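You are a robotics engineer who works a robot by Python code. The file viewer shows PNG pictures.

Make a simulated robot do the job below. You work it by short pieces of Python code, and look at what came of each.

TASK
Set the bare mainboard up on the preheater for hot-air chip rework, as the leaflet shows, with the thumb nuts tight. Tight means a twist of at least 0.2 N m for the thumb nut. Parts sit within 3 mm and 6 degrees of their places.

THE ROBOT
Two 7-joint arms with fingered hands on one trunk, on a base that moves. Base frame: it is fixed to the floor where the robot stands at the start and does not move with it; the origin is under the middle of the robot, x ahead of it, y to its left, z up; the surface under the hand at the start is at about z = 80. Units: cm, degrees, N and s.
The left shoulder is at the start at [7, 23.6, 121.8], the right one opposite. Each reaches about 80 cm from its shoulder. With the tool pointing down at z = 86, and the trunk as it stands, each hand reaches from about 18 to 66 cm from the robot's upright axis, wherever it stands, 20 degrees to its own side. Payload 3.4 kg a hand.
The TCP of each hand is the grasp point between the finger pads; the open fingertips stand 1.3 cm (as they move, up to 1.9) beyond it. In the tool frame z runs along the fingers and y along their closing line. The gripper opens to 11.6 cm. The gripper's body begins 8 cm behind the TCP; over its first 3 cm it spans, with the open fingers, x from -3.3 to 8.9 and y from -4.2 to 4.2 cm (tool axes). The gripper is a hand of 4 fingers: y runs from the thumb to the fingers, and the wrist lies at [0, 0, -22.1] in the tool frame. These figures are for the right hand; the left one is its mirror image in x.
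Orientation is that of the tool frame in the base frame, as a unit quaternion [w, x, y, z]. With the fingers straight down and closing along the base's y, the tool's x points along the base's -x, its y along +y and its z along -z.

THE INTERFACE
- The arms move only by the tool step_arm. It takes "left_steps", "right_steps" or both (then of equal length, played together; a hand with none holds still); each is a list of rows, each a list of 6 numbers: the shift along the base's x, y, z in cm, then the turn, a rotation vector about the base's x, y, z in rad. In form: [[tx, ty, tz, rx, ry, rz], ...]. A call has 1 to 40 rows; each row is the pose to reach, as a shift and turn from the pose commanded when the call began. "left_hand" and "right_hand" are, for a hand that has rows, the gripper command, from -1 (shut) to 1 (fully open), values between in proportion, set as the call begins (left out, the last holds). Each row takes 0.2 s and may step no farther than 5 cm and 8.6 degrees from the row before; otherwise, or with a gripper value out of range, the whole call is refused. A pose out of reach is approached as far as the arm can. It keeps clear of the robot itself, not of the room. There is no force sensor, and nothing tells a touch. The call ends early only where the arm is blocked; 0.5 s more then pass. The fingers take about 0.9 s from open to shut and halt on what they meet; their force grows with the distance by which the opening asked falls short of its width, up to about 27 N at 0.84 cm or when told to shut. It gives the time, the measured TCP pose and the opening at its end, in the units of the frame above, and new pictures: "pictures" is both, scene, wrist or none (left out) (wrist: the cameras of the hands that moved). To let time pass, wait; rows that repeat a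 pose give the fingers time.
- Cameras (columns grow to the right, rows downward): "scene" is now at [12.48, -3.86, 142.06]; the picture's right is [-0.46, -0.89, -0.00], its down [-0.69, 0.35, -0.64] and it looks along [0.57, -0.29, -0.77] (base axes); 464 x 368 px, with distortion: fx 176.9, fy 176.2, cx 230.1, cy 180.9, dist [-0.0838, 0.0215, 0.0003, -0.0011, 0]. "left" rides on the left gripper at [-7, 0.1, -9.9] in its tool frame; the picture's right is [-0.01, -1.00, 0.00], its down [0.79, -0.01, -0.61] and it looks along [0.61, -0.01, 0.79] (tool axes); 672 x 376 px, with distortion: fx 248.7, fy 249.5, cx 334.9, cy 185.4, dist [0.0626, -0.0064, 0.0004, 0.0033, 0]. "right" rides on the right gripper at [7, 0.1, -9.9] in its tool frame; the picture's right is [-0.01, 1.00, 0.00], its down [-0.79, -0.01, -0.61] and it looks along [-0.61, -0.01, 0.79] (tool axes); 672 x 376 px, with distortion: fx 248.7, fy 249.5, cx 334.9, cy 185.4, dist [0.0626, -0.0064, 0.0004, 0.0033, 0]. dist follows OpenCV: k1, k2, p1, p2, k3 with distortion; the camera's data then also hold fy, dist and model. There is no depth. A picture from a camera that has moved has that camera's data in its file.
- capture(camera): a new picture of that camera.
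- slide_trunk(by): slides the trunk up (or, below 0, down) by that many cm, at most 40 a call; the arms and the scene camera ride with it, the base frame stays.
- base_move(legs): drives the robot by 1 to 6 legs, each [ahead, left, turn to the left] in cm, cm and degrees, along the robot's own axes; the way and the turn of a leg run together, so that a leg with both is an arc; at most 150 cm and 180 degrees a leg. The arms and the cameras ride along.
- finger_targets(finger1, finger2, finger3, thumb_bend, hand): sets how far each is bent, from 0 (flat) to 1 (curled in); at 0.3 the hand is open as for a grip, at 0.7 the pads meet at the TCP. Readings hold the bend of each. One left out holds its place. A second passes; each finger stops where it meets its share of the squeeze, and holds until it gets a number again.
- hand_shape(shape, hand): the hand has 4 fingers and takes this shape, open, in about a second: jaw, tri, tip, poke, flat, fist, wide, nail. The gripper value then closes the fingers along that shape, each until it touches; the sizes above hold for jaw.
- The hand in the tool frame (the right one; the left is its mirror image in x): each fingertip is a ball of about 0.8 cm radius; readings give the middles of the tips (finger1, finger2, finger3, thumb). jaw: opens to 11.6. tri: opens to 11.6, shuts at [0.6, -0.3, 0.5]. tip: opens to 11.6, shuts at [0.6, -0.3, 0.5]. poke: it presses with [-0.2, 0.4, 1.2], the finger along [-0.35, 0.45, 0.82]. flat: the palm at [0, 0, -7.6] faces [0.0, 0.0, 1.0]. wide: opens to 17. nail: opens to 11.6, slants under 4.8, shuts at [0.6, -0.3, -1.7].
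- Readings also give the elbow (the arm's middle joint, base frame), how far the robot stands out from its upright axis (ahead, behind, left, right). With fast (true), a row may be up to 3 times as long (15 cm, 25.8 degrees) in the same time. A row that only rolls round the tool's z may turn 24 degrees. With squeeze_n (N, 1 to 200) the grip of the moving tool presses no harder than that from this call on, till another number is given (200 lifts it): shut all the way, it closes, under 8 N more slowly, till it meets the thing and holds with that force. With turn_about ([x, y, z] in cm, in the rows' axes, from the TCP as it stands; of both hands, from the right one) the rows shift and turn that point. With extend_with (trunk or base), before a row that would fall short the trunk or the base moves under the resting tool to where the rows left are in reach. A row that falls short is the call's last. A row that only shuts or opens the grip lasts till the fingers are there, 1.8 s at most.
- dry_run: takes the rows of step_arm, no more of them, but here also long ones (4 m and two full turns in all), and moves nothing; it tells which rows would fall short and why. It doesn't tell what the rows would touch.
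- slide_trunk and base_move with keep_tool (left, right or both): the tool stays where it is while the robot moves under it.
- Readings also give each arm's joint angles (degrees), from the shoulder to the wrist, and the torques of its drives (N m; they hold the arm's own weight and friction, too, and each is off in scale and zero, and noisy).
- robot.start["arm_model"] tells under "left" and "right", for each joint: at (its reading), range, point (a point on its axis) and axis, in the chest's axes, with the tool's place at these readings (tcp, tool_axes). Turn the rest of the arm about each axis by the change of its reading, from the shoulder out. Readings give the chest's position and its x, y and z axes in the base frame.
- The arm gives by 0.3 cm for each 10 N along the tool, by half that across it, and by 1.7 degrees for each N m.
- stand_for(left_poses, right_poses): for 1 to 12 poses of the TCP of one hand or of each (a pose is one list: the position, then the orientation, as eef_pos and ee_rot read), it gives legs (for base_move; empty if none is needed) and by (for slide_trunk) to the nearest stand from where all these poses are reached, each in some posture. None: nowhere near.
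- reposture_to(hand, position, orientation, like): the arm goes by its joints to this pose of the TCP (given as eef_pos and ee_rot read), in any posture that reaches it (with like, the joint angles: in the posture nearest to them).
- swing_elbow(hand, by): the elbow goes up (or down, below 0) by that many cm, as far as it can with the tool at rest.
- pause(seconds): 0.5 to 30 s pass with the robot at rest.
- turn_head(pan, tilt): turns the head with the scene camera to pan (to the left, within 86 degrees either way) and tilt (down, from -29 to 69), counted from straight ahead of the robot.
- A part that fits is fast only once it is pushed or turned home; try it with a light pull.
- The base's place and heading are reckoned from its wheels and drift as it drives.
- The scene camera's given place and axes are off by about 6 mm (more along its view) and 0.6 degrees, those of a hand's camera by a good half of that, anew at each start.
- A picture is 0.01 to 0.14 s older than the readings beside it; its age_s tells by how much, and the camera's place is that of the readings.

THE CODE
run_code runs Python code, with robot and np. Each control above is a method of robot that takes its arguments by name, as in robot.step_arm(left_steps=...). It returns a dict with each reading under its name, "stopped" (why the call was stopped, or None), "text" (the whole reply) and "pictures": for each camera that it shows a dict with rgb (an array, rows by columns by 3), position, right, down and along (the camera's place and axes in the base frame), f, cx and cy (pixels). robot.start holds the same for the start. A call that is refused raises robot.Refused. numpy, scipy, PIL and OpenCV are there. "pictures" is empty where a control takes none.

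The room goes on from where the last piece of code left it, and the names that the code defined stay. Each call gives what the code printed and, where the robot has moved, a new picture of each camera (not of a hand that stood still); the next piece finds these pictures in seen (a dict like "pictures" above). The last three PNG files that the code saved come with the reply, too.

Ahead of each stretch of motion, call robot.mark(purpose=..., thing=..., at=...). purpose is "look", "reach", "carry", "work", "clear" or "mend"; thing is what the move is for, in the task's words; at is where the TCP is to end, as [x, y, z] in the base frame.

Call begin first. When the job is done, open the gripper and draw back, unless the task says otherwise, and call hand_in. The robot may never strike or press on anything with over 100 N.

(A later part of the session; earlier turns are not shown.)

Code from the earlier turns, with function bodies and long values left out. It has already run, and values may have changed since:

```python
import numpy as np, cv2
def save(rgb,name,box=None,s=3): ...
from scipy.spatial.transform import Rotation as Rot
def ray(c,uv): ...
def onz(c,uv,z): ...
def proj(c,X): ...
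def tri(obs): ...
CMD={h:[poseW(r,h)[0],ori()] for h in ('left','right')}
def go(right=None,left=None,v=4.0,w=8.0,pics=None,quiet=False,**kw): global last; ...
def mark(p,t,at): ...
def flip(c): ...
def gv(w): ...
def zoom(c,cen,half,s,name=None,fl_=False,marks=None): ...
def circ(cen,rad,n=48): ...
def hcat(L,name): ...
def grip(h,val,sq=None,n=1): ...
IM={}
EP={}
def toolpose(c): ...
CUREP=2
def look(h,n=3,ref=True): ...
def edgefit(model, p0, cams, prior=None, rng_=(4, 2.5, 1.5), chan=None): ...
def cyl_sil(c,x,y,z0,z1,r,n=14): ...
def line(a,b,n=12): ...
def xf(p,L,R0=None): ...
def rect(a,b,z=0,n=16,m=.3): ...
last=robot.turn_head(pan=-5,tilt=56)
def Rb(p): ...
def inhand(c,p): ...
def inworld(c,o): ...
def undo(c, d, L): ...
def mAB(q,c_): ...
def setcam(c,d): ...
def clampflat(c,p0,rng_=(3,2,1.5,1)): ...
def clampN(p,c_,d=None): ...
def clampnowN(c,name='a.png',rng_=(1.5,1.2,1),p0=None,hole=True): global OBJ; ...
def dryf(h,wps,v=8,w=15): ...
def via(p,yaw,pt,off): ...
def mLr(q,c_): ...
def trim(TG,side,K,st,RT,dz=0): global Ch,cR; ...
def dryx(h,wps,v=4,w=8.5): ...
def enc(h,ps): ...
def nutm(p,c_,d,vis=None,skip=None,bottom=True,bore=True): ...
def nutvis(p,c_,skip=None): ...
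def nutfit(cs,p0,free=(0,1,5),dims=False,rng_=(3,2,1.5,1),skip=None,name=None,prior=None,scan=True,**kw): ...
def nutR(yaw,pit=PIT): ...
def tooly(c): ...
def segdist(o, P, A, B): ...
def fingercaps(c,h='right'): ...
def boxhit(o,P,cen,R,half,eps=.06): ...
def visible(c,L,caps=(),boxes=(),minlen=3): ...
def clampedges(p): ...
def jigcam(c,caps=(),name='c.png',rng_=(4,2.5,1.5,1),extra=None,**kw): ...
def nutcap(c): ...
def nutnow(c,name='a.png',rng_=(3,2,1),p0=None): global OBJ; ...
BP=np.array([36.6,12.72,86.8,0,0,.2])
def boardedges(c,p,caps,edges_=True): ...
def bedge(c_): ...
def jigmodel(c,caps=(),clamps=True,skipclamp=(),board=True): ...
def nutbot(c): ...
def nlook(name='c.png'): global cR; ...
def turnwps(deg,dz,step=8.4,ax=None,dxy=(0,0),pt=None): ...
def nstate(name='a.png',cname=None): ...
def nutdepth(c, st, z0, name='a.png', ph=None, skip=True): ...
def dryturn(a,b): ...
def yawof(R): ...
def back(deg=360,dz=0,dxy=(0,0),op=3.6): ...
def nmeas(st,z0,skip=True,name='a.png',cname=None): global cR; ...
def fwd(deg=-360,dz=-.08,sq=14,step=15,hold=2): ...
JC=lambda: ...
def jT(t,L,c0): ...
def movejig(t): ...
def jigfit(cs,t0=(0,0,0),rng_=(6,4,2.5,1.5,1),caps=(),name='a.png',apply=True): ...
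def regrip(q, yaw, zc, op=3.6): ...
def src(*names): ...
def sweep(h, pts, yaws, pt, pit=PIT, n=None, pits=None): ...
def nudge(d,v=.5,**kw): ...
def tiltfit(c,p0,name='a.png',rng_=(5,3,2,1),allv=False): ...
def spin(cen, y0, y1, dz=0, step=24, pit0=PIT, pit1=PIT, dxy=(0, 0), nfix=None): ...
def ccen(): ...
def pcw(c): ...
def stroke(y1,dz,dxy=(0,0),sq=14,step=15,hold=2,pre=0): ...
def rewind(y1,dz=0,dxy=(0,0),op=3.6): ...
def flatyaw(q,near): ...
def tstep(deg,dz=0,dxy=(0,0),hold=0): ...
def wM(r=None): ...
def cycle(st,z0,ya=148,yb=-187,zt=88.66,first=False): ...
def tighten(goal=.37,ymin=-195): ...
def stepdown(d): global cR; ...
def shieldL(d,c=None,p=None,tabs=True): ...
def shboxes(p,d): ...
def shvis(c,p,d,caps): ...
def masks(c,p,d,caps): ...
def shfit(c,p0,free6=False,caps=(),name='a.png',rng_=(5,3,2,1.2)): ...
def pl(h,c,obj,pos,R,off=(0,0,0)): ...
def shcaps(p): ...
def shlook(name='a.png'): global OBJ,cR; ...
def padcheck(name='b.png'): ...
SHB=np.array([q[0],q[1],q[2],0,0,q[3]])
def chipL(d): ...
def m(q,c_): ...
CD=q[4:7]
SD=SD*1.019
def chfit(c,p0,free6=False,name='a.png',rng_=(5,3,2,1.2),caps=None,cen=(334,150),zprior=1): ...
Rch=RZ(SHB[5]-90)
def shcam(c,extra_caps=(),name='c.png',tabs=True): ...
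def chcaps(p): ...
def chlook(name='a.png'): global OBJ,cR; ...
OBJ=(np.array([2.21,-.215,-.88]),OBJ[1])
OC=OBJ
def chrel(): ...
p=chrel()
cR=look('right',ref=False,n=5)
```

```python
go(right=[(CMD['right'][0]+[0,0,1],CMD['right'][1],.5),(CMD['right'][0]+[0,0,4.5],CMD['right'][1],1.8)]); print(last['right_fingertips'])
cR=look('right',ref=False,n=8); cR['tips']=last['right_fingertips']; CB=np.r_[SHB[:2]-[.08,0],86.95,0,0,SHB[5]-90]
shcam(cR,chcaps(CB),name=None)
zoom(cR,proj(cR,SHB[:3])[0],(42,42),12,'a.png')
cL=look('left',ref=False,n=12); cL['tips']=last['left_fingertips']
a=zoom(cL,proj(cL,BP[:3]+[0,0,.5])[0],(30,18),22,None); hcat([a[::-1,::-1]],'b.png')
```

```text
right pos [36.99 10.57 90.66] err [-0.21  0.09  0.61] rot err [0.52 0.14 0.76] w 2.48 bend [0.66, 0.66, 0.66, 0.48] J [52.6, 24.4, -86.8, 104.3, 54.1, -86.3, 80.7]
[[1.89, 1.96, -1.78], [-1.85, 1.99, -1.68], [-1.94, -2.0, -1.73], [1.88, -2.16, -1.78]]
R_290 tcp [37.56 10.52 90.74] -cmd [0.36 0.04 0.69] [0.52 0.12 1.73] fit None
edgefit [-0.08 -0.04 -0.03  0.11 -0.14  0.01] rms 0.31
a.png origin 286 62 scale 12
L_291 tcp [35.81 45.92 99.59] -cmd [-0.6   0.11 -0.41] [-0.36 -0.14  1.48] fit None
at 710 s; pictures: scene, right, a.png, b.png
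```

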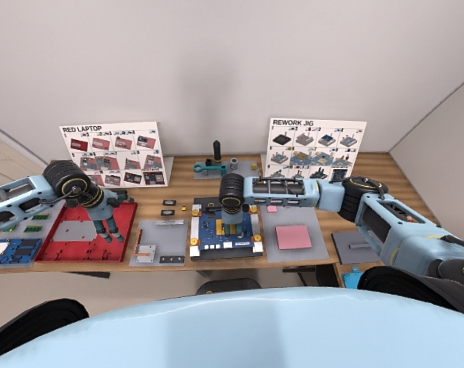

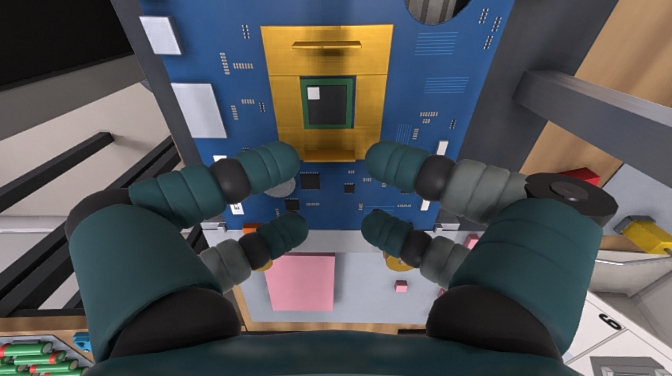

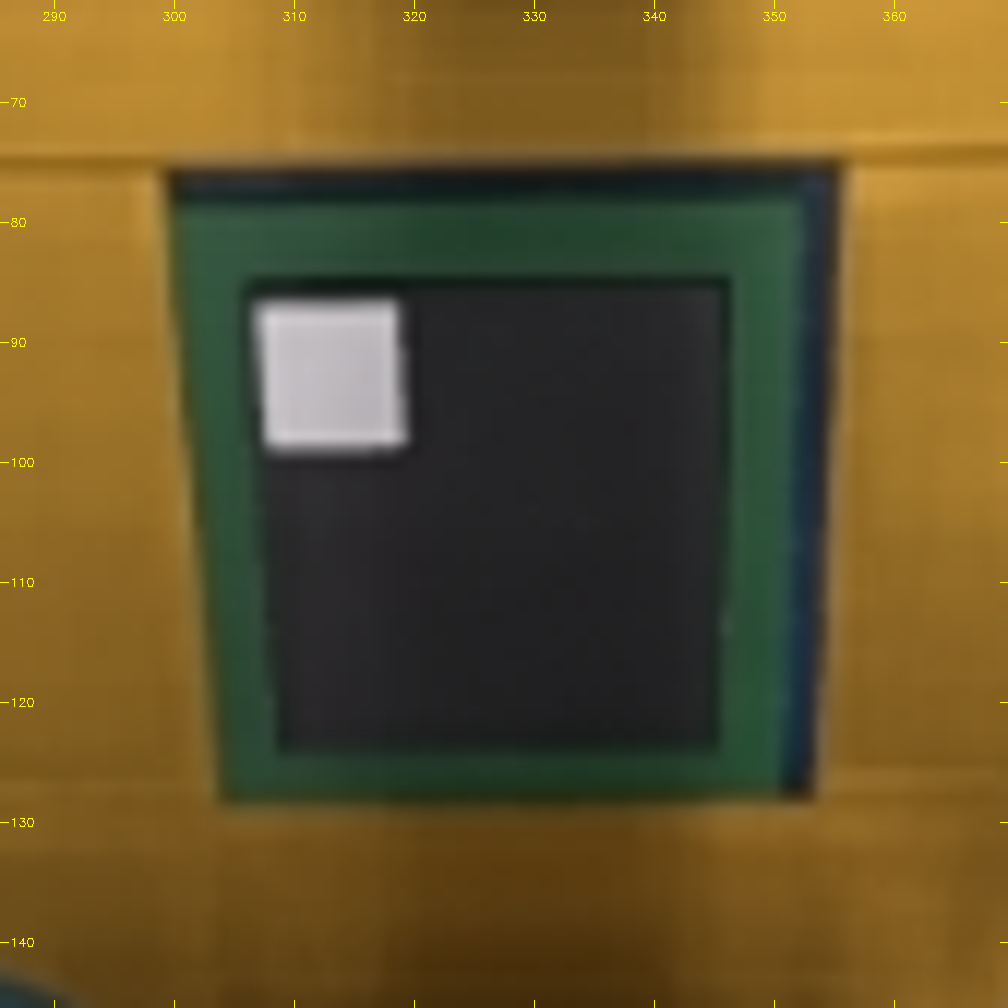

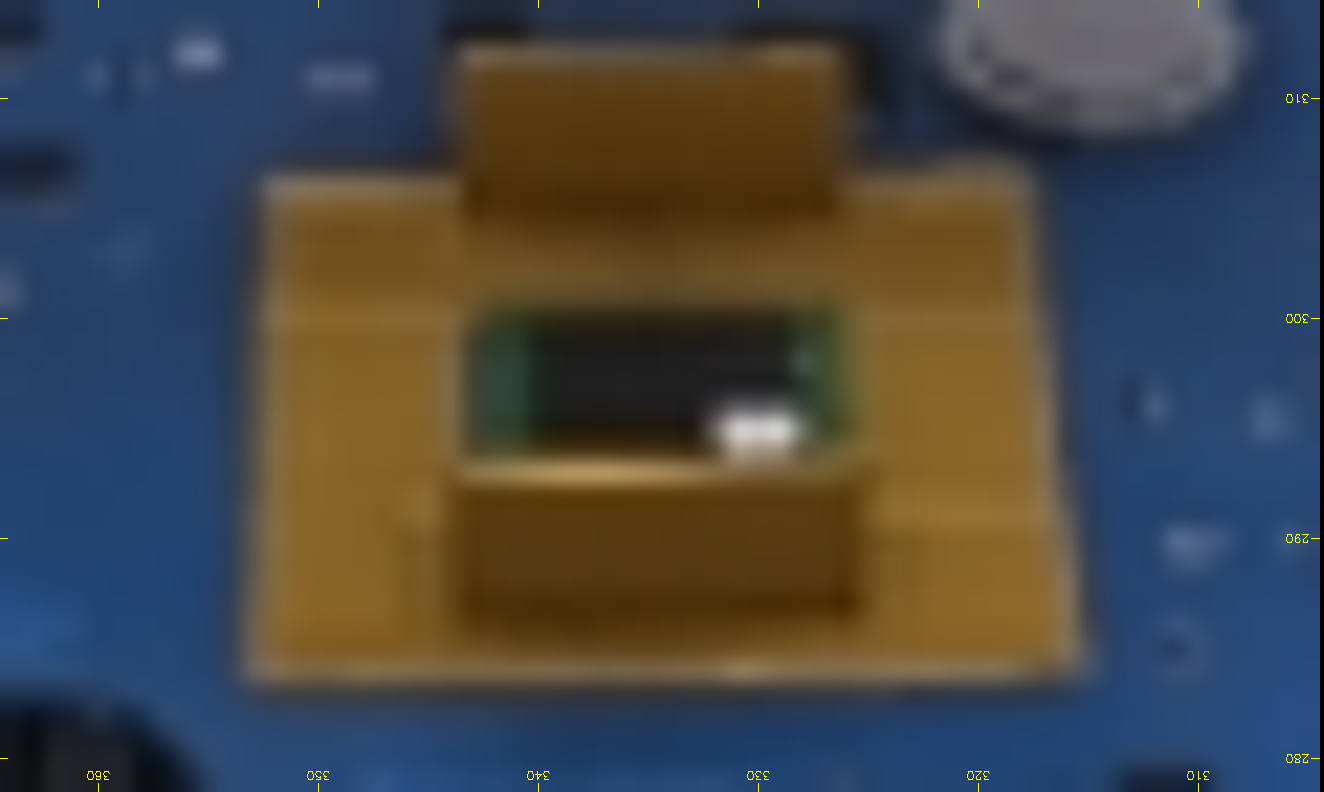

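```python
def chipshield(c,cl=None,name='a.png'):
    caps=fingercaps(c); jigcam(c,shcaps(SHB),name=None)
    mk=masks(c,SHB,SD,caps); R0=Rb(CB)
    def m(q,c_):
        ps=np.array([q[0],q[1],q[2],0,0,q[3]]); L=[l[k] for i,(l,k) in enumerate(zip(xf(ps,shieldL(SD)),mk)) if k.any() and i<4]
        pc=np.r_[q[4:7],np.degrees((Rot.from_rotvec(np.radians(q[7:10]))*R0).as_rotvec())]
        return L+xf(pc,chipL(CD)[4:8])
    q=edgefit(m,np.r_[SHB[:3],SHB[5],CB[:3],0,0,0],[c],prior=[1,1,.02,5,1,1,.03,1,1,5],rng_=(2.5,1.5,1))
    print('shield-pad',q[:2]-PAD,q[2:4],'chip-pad',q[4:6]-PAD,q[6:],'jig centre-pad',JC()-PAD)
    zoom(c,proj(c,SHB[:3])[0],(80,80),6,name,marks=[(proj(c,l),(0,255,0),'l') for l in m(q,c)]+[(proj(c,l),(255,0,0),'l') for l in xf(np.r_[PAD,86.93,0,0,BP[5]],rect(1.35,1.35,m=0))]); return q
PAD=np.array([37.115,12.745])
q=chipshield(cR)
c=IM['R_284']; jigcam(c,shcaps(SHB),name=None); print(onz(c,np.array([[299.6,95.5],[359.2,95.3]]),86.8).mean(0)-[0,0,0],xf(np.r_[PAD,BP[2:]],[np.array([[0,1.255,0]])]))
```

```text
edgefit [ 0.    0.02  0.02  0.02  0.02 -0.01] rms 0.17
edgefit [37.09 12.71 86.88  2.67 37.03 12.65 86.95 -0.4   0.1  -0.11] rms 0.36
shield-pad [-0.02 -0.04] [86.88  2.67] chip-pad [-0.09 -0.09] [86.95 -0.4   0.1  -0.11] jig centre-pad [-0.02  0.05]
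a.png origin 248 24 scale 6
edgefit [-0.02 -0.04  0.02  0.06 -0.01  0.06] rms 0.19
[37.05 13.99 86.8 ] [array([[37.07, 14.  , 86.8 ]])]
at 710 s; pictures: a.png
```

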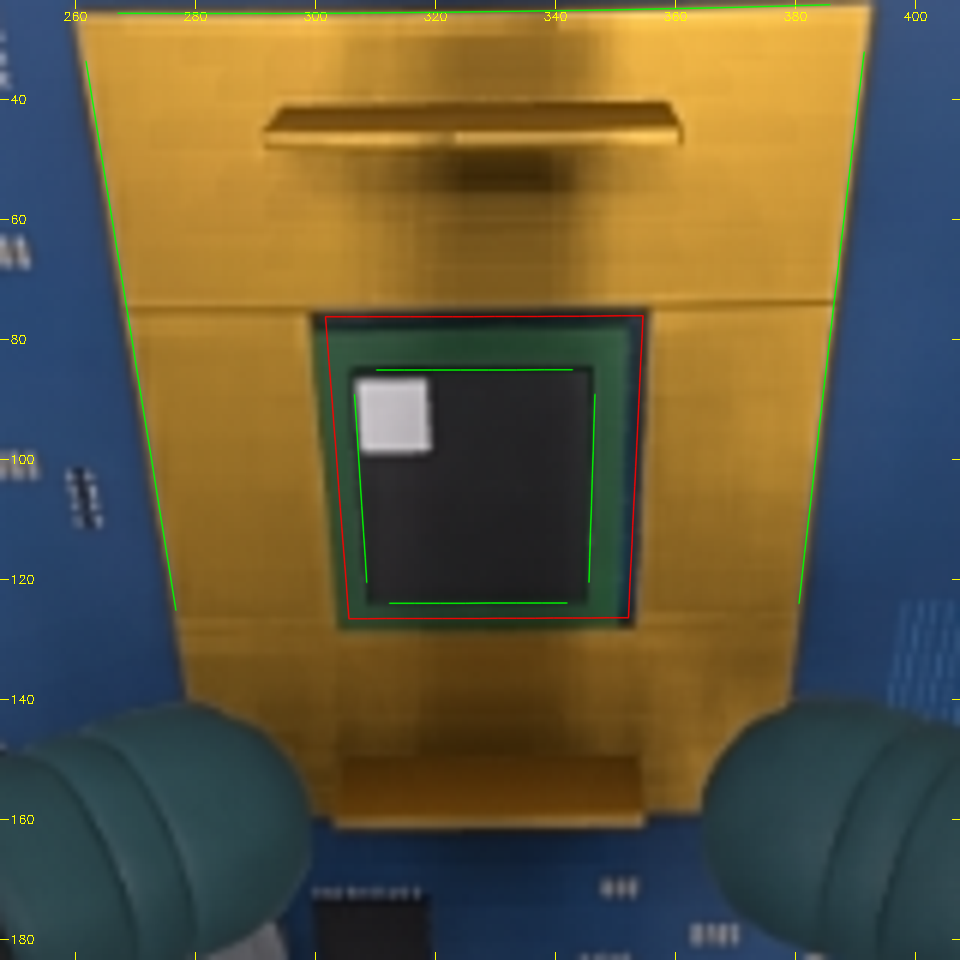

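```python
SHB=np.array([37.09,12.71,86.88,0,0,2.67]); CB=np.array([37.03,12.65,86.95,0,0,SHB[5]-90.5])
def views(X,n=14,ep=None,minz=3):
    cand=[]
    for nme,c in IM.items():
        d=np.array(X)-c['position']; z=d@np.array(c['along'])
        if z<minz or z<.45*np.linalg.norm(d): continue
        uv=proj(c,X)[0]
        if 15<uv[0]<657 and 15<uv[1]<320:
            # skip those behind the hand's own fingers
            if 110<uv[0]<560 and uv[1]>170 and not 245<uv[0]<425: continue
            cand.append((round(float(np.linalg.norm(d)),1),nme,c.get('ep'),uv.round().tolist()))
    cand.sort(key=lambda x:x[0]); return cand[:n]
for k,X in dict(collar=[72,21,82.5],probe=[70,-1,82.5],arm=[66.5,19,85],noz=[70.5,8.2,84],wand=[71.3,15.2,90],cap=[60.3,3,81],sock=[46.7,18.6,84.8]).items(): print(k,views(X,12))
print(CUREP,EP.keys())
```

```text
collar [(18.0, 'L_11', 2, [88.0, 230.0]), (18.1, 'L_12', 2, [90.0, 229.0]), (23.4, 'L_10', 2, [168.0, 146.0]), (24.5, 'L_13', 2, [176.0, 136.0]), (34.9, 'L5', 2, [407.0, 168.0]), (34.9, 'L_6', 2, [407.0, 168.0]), (43.2, 'R_267', 6, [593.0, 310.0]), (43.5, 'Rc1', 2, [418.0, 295.0]), (43.8, 'R_264', 6, [588.0, 298.0]), (44.7, 'R_271', 6, [379.0, 300.0]), (44.8, 'R_272', 6, [379.0, 301.0]), (44.9, 'R_270', 6, [379.0, 299.0])]
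probe [(30.7, 'R_265', 6, [396.0, 316.0]), (30.8, 'R_266', 6, [396.0, 313.0]), (31.3, 'R_267', 6, [394.0, 298.0]), (31.9, 'R_264', 6, [395.0, 287.0]), (33.8, 'R_216', 6, [636.0, 199.0]), (34.4, 'R_215', 6, [577.0, 228.0]), (36.2, 'R_196', 6, [331.0, 305.0]), (36.2, 'R_197', 6, [332.0, 305.0]), (41.0, 'L_91', 5, [645.0, 293.0]), (41.3, 'Rc1', 2, [270.0, 288.0]), (47.2, 'L5', 2, [332.0, 259.0]), (47.3, 'L_6', 2, [332.0, 259.0])]
arm [(13.1, 'L_19', 2, [602.0, 26.0]), (17.3, 'L_18', 2, [502.0, 16.0]), (18.0, 'L_10', 2, [223.0, 138.0]), (19.2, 'L_13', 2, [228.0, 126.0]), (31.6, 'L5', 2, [364.0, 178.0]), (31.6, 'L_6', 2, [364.0, 177.0]), (33.1, 'R_238', 6, [422.0, 294.0]), (37.2, 'Rc1', 2, [415.0, 290.0]), (37.5, 'R_267', 6, [637.0, 318.0]), (38.0, 'R_264', 6, [628.0, 302.0]), (38.5, 'R_271', 6, [373.0, 304.0]), (38.5, 'R_272', 6, [373.0, 304.0])]
noz [(18.4, 'L_21', 2, [586.0, 287.0]), (18.5, 'L_20', 2, [586.0, 286.0]), (24.1, 'L_22', 2, [491.0, 158.0]), (34.4, 'R_213', 6, [627.0, 233.0]), (39.8, 'Rc1', 2, [333.0, 299.0]), (39.9, 'L5', 2, [356.0, 234.0]), (40.0, 'L_6', 2, [356.0, 234.0]), (41.0, 'R_238', 6, [360.0, 318.0]), (42.2, 'R_271', 6, [297.0, 307.0]), (42.3, 'R_270', 6, [297.0, 305.0]), (42.3, 'R_272', 6, [297.0, 308.0]), (42.3, 'R_275', 6, [298.0, 311.0])]
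wand [(16.8, 'L_13', 2, [44.0, 88.0]), (17.3, 'L_18', 2, [649.0, 132.0]), (18.0, 'L_22', 2, [649.0, 89.0]), (31.9, 'L5', 2, [390.0, 237.0]), (32.0, 'L_6', 2, [390.0, 237.0]), (46.1, 'L_27', 2, [657.0, 265.0]), (54.6, 'L_279', 6, [572.0, 315.0]), (54.7, 'L_119', 6, [571.0, 315.0]), (54.7, 'L_194', 6, [573.0, 315.0]), (54.8, 'L_183', 6, [571.0, 316.0]), (54.8, 'L_203', 6, [572.0, 315.0]), (54.8, 'L_219', 6, [571.0, 314.0])]
cap [(19.9, 'L_21', 2, [362.0, 284.0]), (20.0, 'L_20', 2, [363.0, 284.0]), (22.2, 'L_19', 2, [362.0, 246.0]), (25.5, 'R_130', 6, [655.0, 16.0]), (25.9, 'L_18', 2, [354.0, 205.0]), (26.1, 'L_22', 2, [357.0, 187.0]), (26.1, 'R_216', 6, [566.0, 121.0]), (26.6, 'R_215', 6, [531.0, 153.0]), (26.7, 'R_281', 6, [609.0, 304.0]), (26.7, 'R_282', 6, [608.0, 304.0]), (27.0, 'R_280', 6, [609.0, 300.0]), (27.2, 'R_283', 6, [593.0, 286.0])]
sock [(12.5, 'L_113', 5, [455.0, 102.0]), (12.7, 'L_109', 5, [455.0, 105.0]), (12.7, 'L_111', 5, [456.0, 105.0]), (12.8, 'L_103', 5, [466.0, 105.0]), (12.8, 'L_105', 5, [466.0, 105.0]), (12.9, 'L_107', 5, [463.0, 107.0]), (13.4, 'L_99', 5, [487.0, 111.0]), (13.5, 'L_95', 5, [486.0, 104.0]), (13.5, 'L_97', 5, [489.0, 104.0]), (14.0, 'L_101', 5, [485.0, 114.0]), (14.1, 'L_93', 5, [481.0, 106.0]), (16.7, 'L_91', 5, [461.0, 81.0])]
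6 dict_keys([0, 1, 3, 4, 5, 6])
at 710 s; pictures: none, as the robot has not moved
```

```python
save(flip(IM['L_10']),'a.png',None,2); save(flip(IM['L_22']),'b.png',None,2); save(flip(IM['L5']),'c.png',None,2)
```

```text
at 710 s; pictures: a.png, b.png, c.png
```

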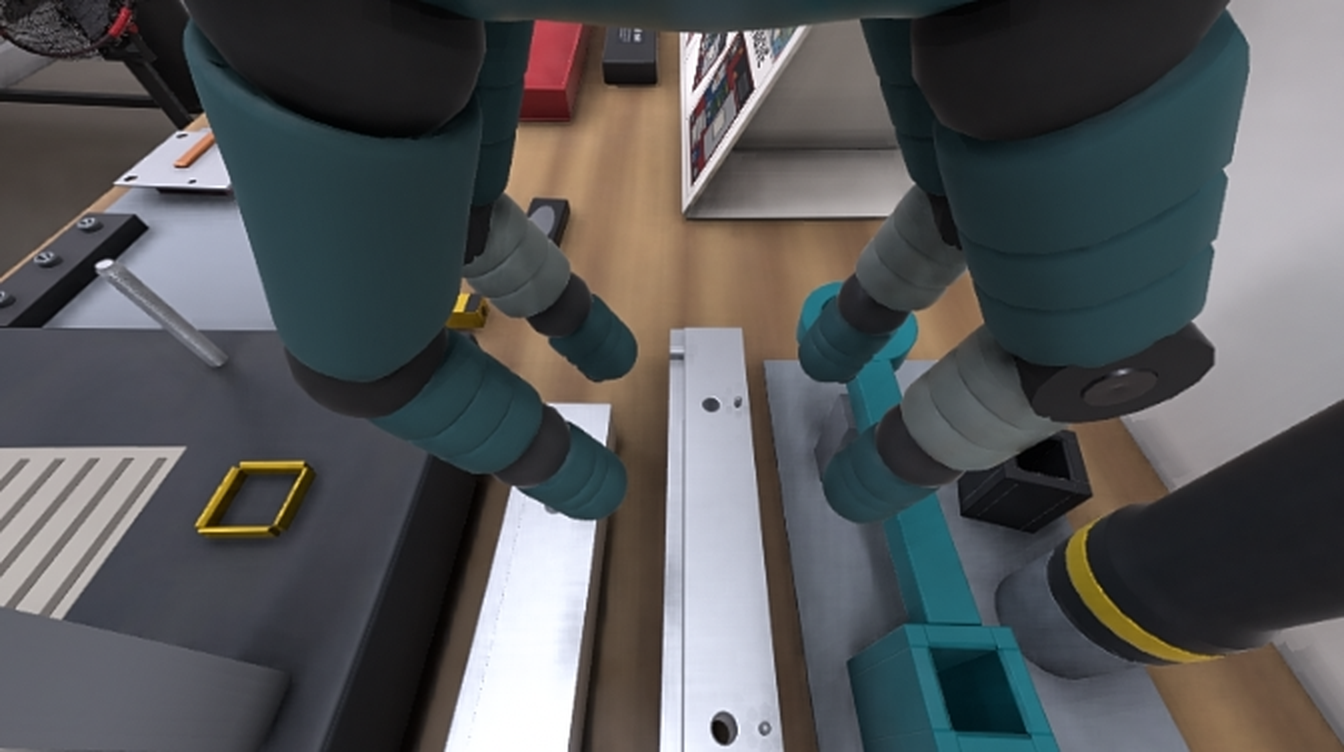

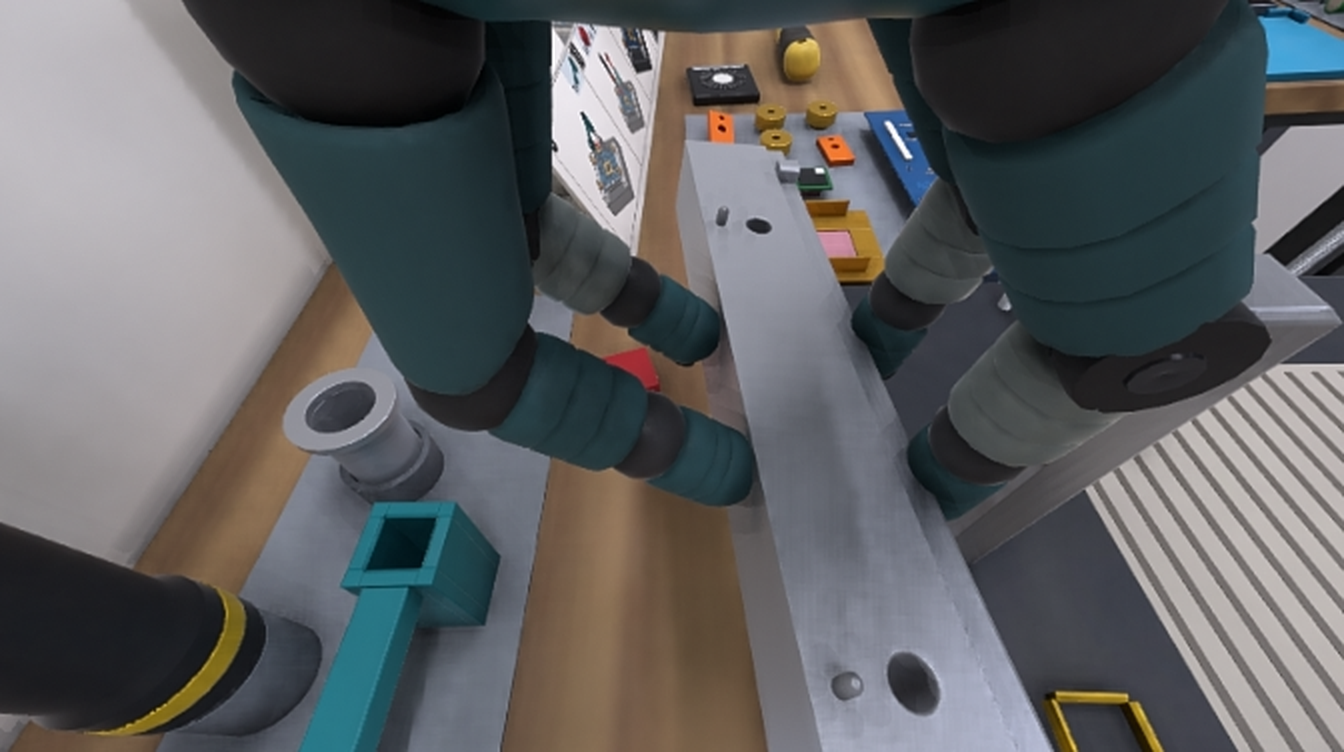

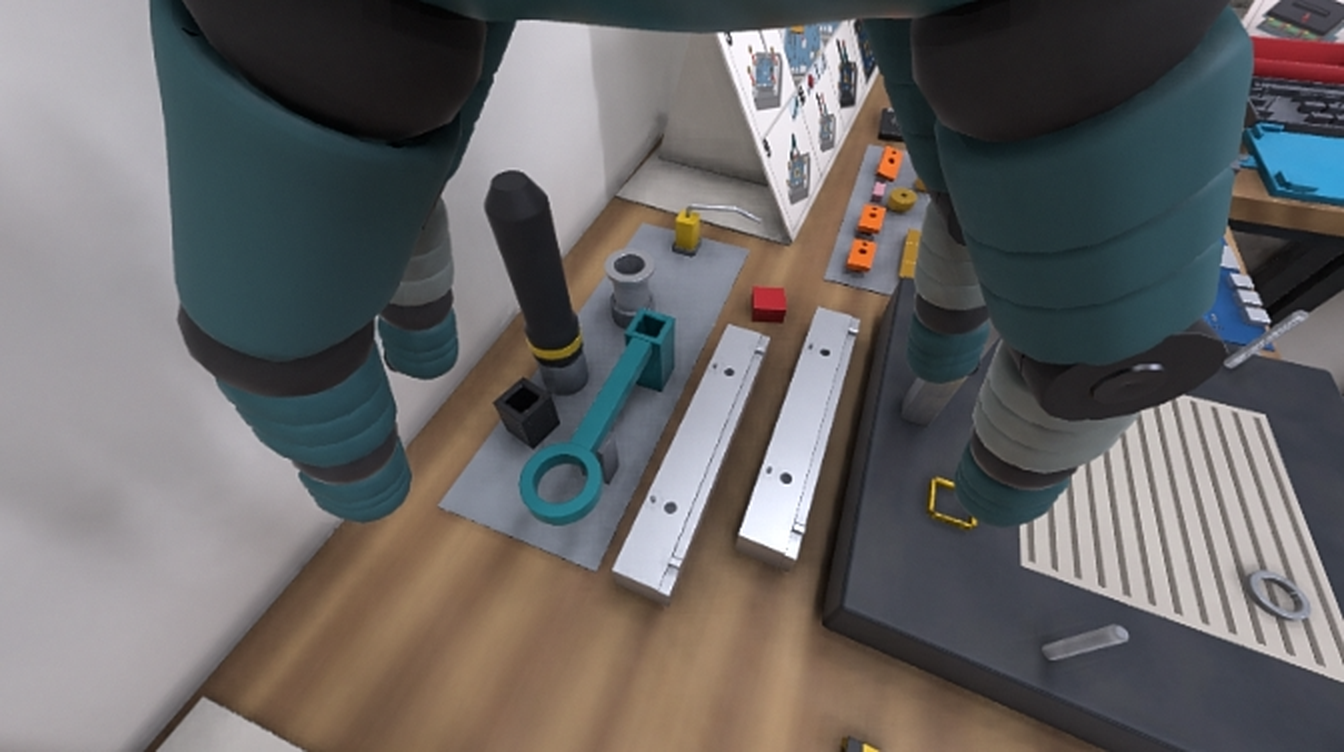

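```python
def intoolplane(c,uv,x=1.9):
    pt,Rt=toolpose(c); o=Rt.inv().apply(c['position']-pt); D=Rt.inv().apply(ray(c,np.array(uv,float))); return o+D*((x-o[0])/D[:,0])[:,None]
def planeimg(c,x=1.9,s=40):
    pt,Rt=toolpose(c); ys=np.arange(-9,9,1/s); zs=np.arange(-9,3,1/s); Z,Y=np.meshgrid(zs,ys,indexing='ij')
    X=pt+Rt.apply(np.c_[np.full(Y.size,x),Y.ravel(),Z.ravel()]); uv=proj(c,X).reshape(*Y.shape,2).astype(np.float32)
    a=cv2.remap(c['rgb'],uv[...,0],uv[...,1],cv2.INTER_LINEAR)
    for y in range(-8,9,2): cv2.line(a,(int((y+9)*s),0),(int((y+9)*s),12*s),(255,255,0),1); cv2.putText(a,str(y),(int((y+9)*s)+2,12),0,.4,(255,255,0),1)
    for z in range(-8,3,2): cv2.line(a,(0,int((z+9)*s)),(18*s,int((z+9)*s)),(255,255,0),1); cv2.putText(a,str(z),(2,int((z+9)*s)-2),0,.4,(255,255,0),1)
    return a
hcat([planeimg(IM['R_242'],-1.9),planeimg(IM['R_242'],1.9)],'a.png')
c=IM['L_11']; hcat([zoom(c,proj(c,[72,21,82.5])[0],(70,70),5)[::-1,::-1],zoom(IM['L_10'],proj(IM['L_10'],[72,21,82.5])[0],(70,70),5)[::-1,::-1]],'b.png')
print([ (n,IM[n].get('ep')) for n in ('L_10','L_11','L_13','L5','L_22')], EP)
```

```text
[('L_10', 2), ('L_11', 2), ('L_13', 2), ('L5', 2), ('L_22', 2)] {0: array([ 0.05,  0.04,  0.01, -0.01,  0.  ,  0.15]), 1: array([ 0.03,  0.  ,  0.01, -0.01,  0.  ,  0.04]), 3: array([-0.04,  0.06, -0.07,  0.01,  0.  ,  0.09]), 4: array([ 0.59, -0.34, -0.03, -0.07, -0.  ,  0.78]), 5: array([ 0.54, -0.19,  0.01, -0.01, -0.  ,  0.9 ]), 6: array([ 0.57, -0.13, -0.  ,  0.01,  0.  ,  1.04])}
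at 710 s; pictures: a.png, b.png
```

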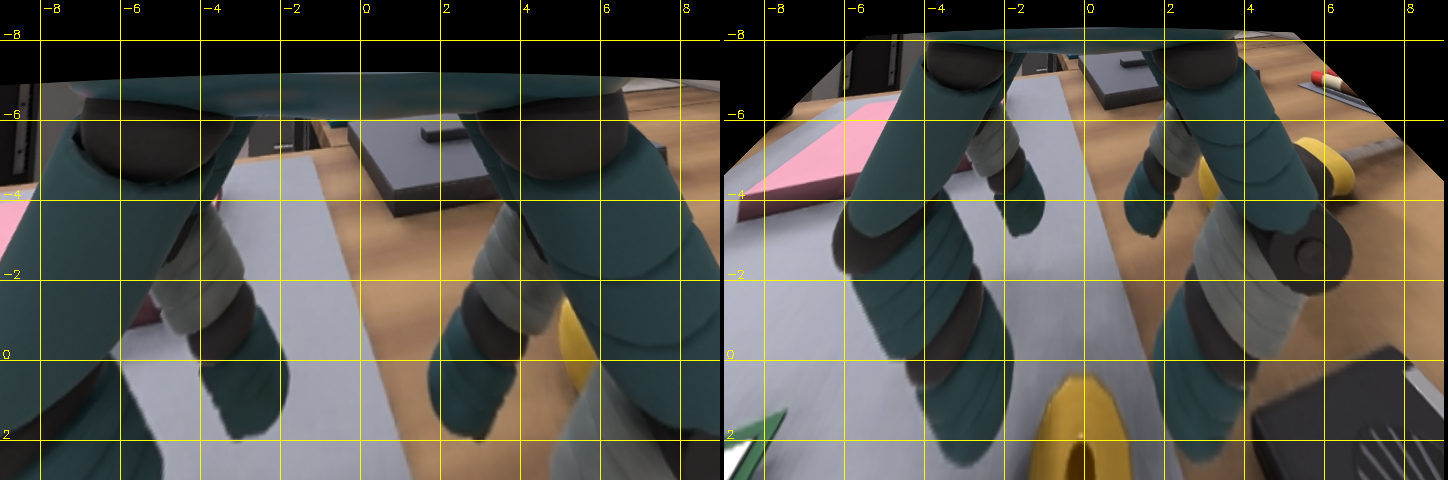

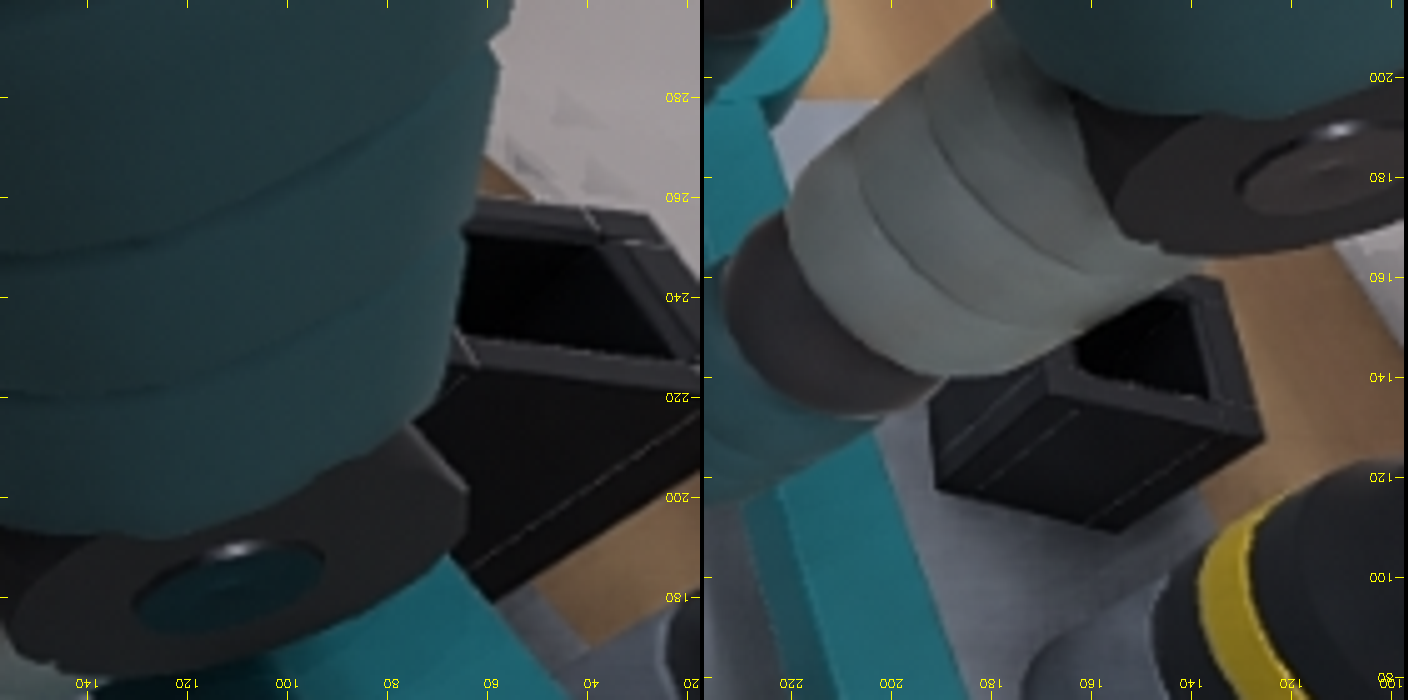

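```python
hcat([planeimg(IM['R_264'],1.9),planeimg(IM['R_237'],1.9)[:,:0+720]],'c.png')
c=IM['L_10']
print('bottom',onz(c,np.array([[191.3,117],[155,109]]),80.15))
c5=IM['L5']; hcat([zoom(c5,proj(c5,[71,19,84])[0],(60,60),6),zoom(IM['L_13'],proj(IM['L_13'],[72,21,82.5])[0],(60,60),6)],'a.png')
for z in (83.0,83.3,83.6): print(z,onz(c,np.array([[169,136],[125.5,128],[134,159.5]]),z))
```

```text
bottom [[70.88 19.64 80.15]
 [73.43 19.07 80.15]]
83.0 [[71.26 19.92 83.  ]
 [73.95 19.38 83.  ]
 [74.61 21.94 83.  ]]
83.3 [[71.05 19.76 83.3 ]
 [73.69 19.23 83.3 ]
 [74.34 21.75 83.3 ]]
83.6 [[70.84 19.61 83.6 ]
 [73.43 19.09 83.6 ]
 [74.06 21.56 83.6 ]]
at 710 s; pictures: c.png, a.png
```

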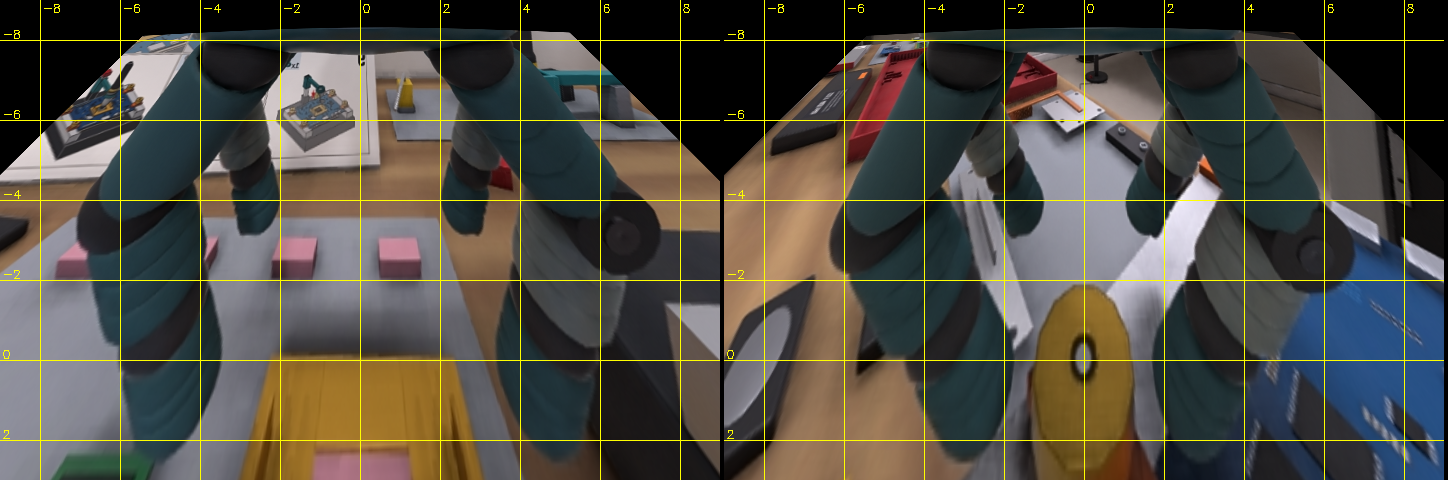

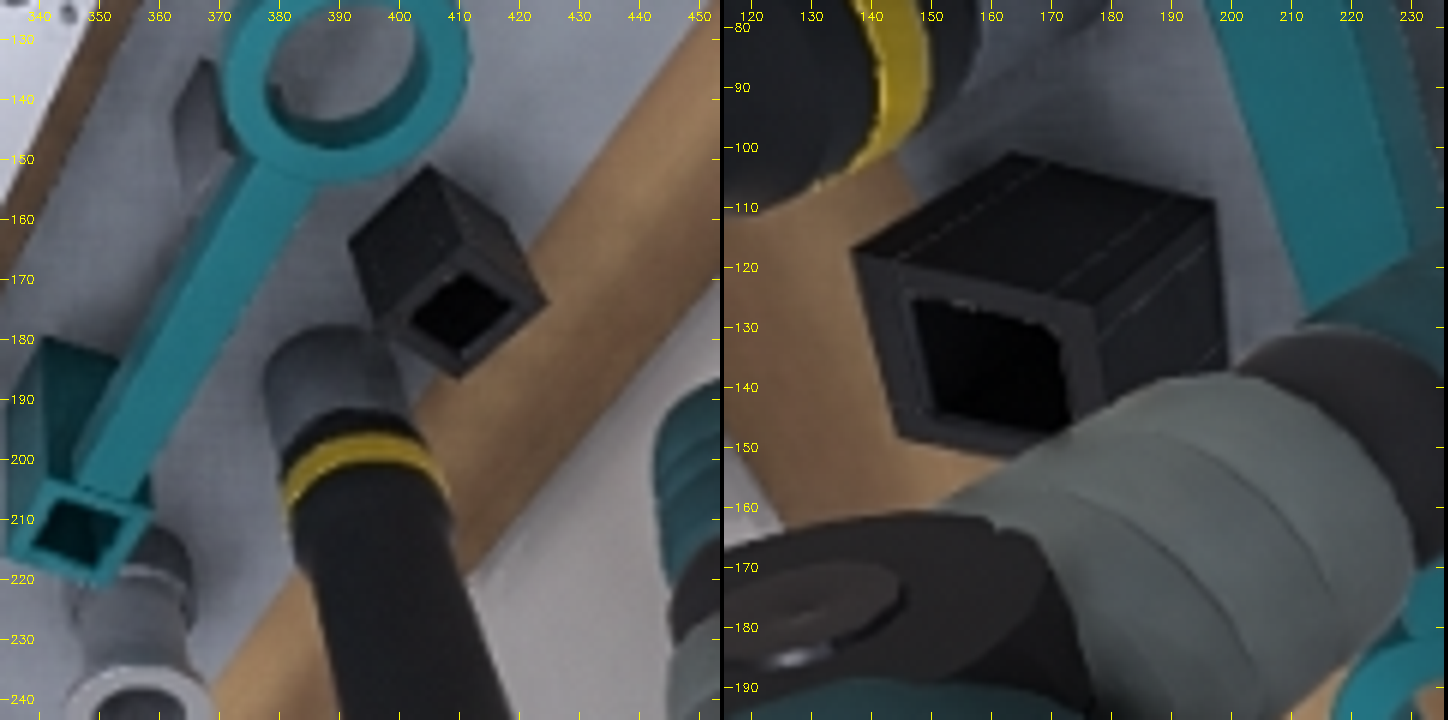

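```python
def boxL(c,p,a,b,h,hole=None,n=8,m=.15,bottom=True):
    # box with its top face at p; only edges that face the camera
    R=Rb(p); v=R.inv().apply(np.array(c['position'])-p[:3]); L=rect(a,b,0,n,m) if v[2]>0 else []
    if hole and v[2]>0: L+=rect(hole,hole,0,6,m)
    fx={s:s*v[0]>a for s in (1,-1)}; fy={s:s*v[1]>b for s in (1,-1)}
    for sx in (1,-1):
        for sy in (1,-1):
            if fx[sx] or fy[sy]: L.append(line([sx*a,sy*b,-m],[sx*a,sy*b,-h+m],n))
    if bottom:
        for s in (1,-1):
            if fx[s]: L.append(line([s*a,-b+m,-h],[s*a,b-m,-h],n))
            if fy[s]: L.append(line([-a+m,s*b,-h],[a-m,s*b,-h],n))
    return L
def vmask(c,L,caps=(),boxes=()):
    o=np.array(c['position']); out=[]
    for l in L:
        uv=proj(c,l); ok=((l-o)@np.array(c['along'])>1.5)&(uv[:,0]>4)&(uv[:,0]<667)&(uv[:,1]>4)&(uv[:,1]<325)
        for A,B,r in caps: ok&=segdist(o,l,np.array(A,float),np.array(B,float)+[0,0,1e-3])>r
        for cen,R,half in boxes: ok&=~boxhit(o,l,cen,R,half)
        out.append(ok if ok.sum()>=3 else ok&False)
    return out
sel=lambda L,mk: [l[k] for l,k in zip(L,mk) if k.any()]
def gfit(cs,build,q0,prior,caps=lambda c:[],boxes=lambda c:[],rng_=(4,2.5,1.5,1),name='a.png',cen=None,half=(50,50),s=6,camsd=None):
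    q0=np.array(q0,float); n=len(q0); MK={c['name']:vmask(c,build(q0,c,q0),caps(c),boxes(c)) for c in cs}; ix={c['name']:i for i,c in enumerate(cs)}
    def m(q,c_):
        L=sel(build(q[:n],c_,q0),MK[c_['name']])
        return undo(c_,np.r_[q[n+3*ix[c_['name']]:n+3+3*ix[c_['name']]],0,0,0],L) if camsd else L
    ex=3*len(cs) if camsd else 0
    q=edgefit(m,np.r_[q0,np.zeros(ex)],cs,prior=np.r_[prior,[camsd]*ex] if ex else prior,rng_=rng_)
    if name: hcat([zoom(c,proj(c,q[:3] if cen is None else cen)[0],half,s,None,marks=[(proj(c,l),(0,255,0),'l') for l in m(q,c)]) for c in cs],name)
    return q[:n]
P6=lambda q: np.array([q[0],q[1],q[2],0,0,q[3]])
def boxb(q,c,q0):
    L0=boxL(c,P6(q0),q0[4],q0[4],q0[6],q0[5]); sx=q[4]/q0[4]; out=[]
    for i,l in enumerate(L0):
        k=q[5]/q0[5] if 4<=i<8 else sx; out.append(l*[k,k,q[6]/q0[6]])
    return xf(P6(q),out)
opentips=[[-1.9,4.4,.5],[1.9,4.4,.5],[1.9,-4.4,.5],[-1.9,-4.4,.5]]
def fc(c,tips=None):
    d=dict(c); d['tips']=tips if tips is not None else c.get('tips',opentips); return fingercaps(d,c['h'])
t_=[[-1.9,3.3,.5],[1.9,3.3,.5],[1.9,-3.3,.5],[-1.9,-3.3,.5]]
q=gfit([IM['L_10'],IM['L_13'],IM['L5']],boxb,[72.45,20.6,83.6,-12.5,1.3,.87,3.45],[1,1,.5,10,.3,.3,.5],caps=lambda c: fc(c,t_) if c['name']!='L5' else [],cen=[72.4,20.6,82.3],half=(42,42),s=5,camsd=.08)
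COL=P6(q); COLD=q[4:]
c5=IM['L5']; zoom(c5,(385,210),(70,100),6,'b.png');
```

```text
edgefit [ 72.5   20.65  83.57 -14.66   1.31   0.82   3.44  -0.     0.    -0.01   0.01  -0.     0.01  -0.    -0.     0.01] rms 0.23
b.png origin 315 110 scale 6
at 710 s; pictures: a.png, b.png
```

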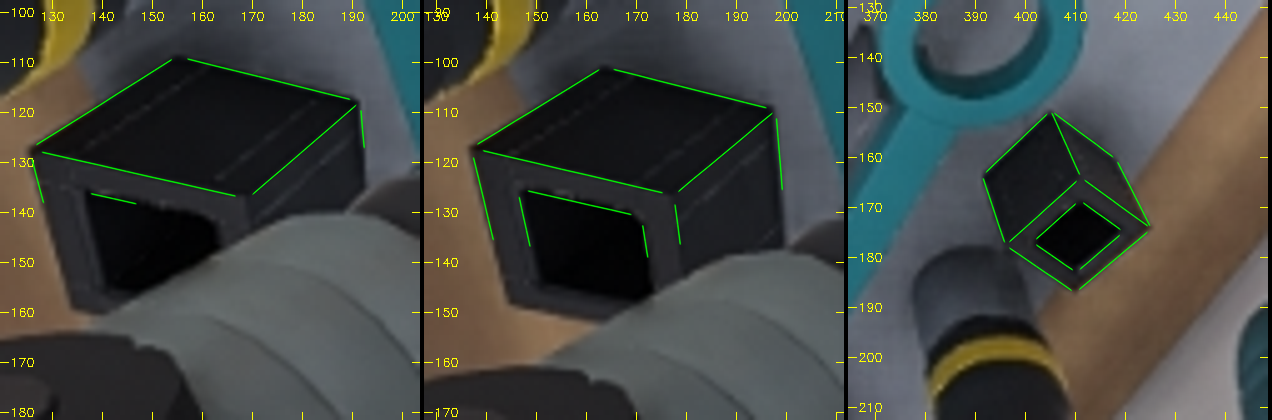

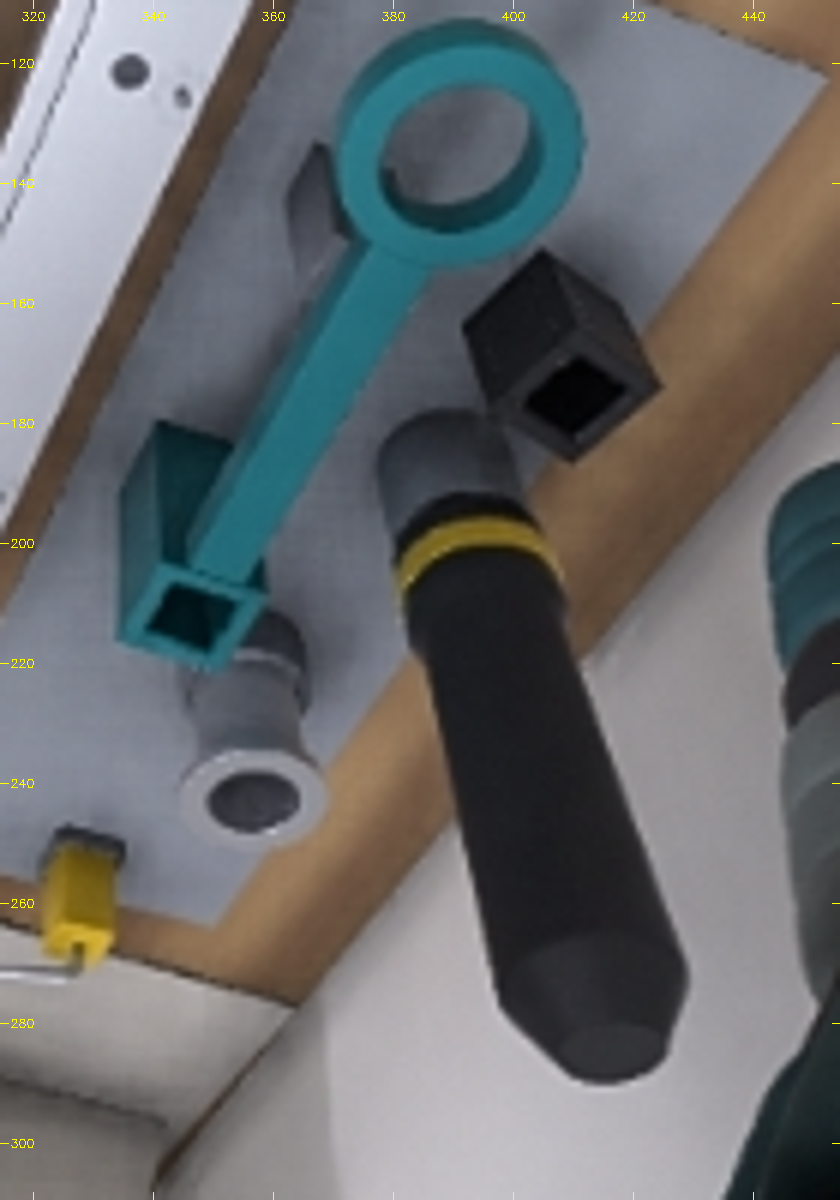

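```python
def armL(q,c,q0):
    # q: x,y,z(top of sleeve),yaw(of +x to the ring),half,hole,h,len,Ro,Ri,barhalf,dzbar
    L=boxb(q[:7],c,q0[:7]); p=P6(q); ln,Ro,Ri,bh,dz=q[7:12]
    t=np.linspace(-2.6,2.6,36)
    M=[np.c_[ln+Ro*np.cos(t),Ro*np.sin(t),np.full(36,dz)],circ([ln,0,dz],Ri,36),line([q[4]+.3,bh,dz],[ln-Ro-.2,bh,dz],16),line([q[4]+.3,-bh,dz],[ln-Ro-.2,-bh,dz],16)]
    return L+xf(p,M)
def armbx(c,q=None):
    q=ARM0 if q is None else q; p=P6(q); R=Rb(p); return [(p[:3]+R.apply([q[7]/2,0,-.75]),R,[q[7]/2-1.2,.55,.55])]
ARM0=np.array([66.5,13.3,85.65,90.2,1.31,.84,5.5,12.2,2.5,1.65,.62,0.])
q=gfit([IM['L5'],IM['L_22'],IM['L_10']],armL,ARM0,[1,1,.5,10,.3,.3,.5,.5,.5,.5,.3,.3],caps=lambda c: fc(c,[[-1.9,2,.5],[1.9,2,.5],[1.9,-2,.5],[-1.9,-2,.5]] if c['name']=='L_22' else t_) if c['name']!='L5' else [],boxes=armbx,cen=[66.5,16,85],half=(75,100),s=3,camsd=.08)
ARM=q.copy()
c5=IM['L5']
print('wand top',tri([(c5,np.array([[416.,285]])),(IM['R_264'],proj(IM['R_264'],[71.3,15.2,96.4]))]))
def wandL(q,c,q0):
    x,y=q[:2]; return cyl_sil(c,x,y,87,94,q[2])+cyl_sil(c,x,y,83.7,84.6,q[3],5)+cyl_sil(c,x,y,80.5,82,q[4],5)
qw=gfit([IM['L5'],IM['L_22'],IM['L_10'],IM['L_13']],wandL,[71.3,15.2,1.45,1.7,1.6],[1,1,.5,.5,.5],cen=[71.3,15.2,86],half=(55,80),s=3,name='b.png',rng_=(6,4,2,1))
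```

```text
edgefit [66.57 13.17 85.6  90.32  1.32  0.82  5.42 12.19  2.19  1.46  0.67  0.02  0.01 -0.01  0.02 -0.01  0.   -0.02 -0.    0.    0.01] rms 0.25
wand top (array([72.4 , 16.05, 96.45]), [0.01, 0.01])
edgefit [71.16 15.28  1.56  1.63  1.85] rms 0.24
at 710 s; pictures: a.png, b.png
```

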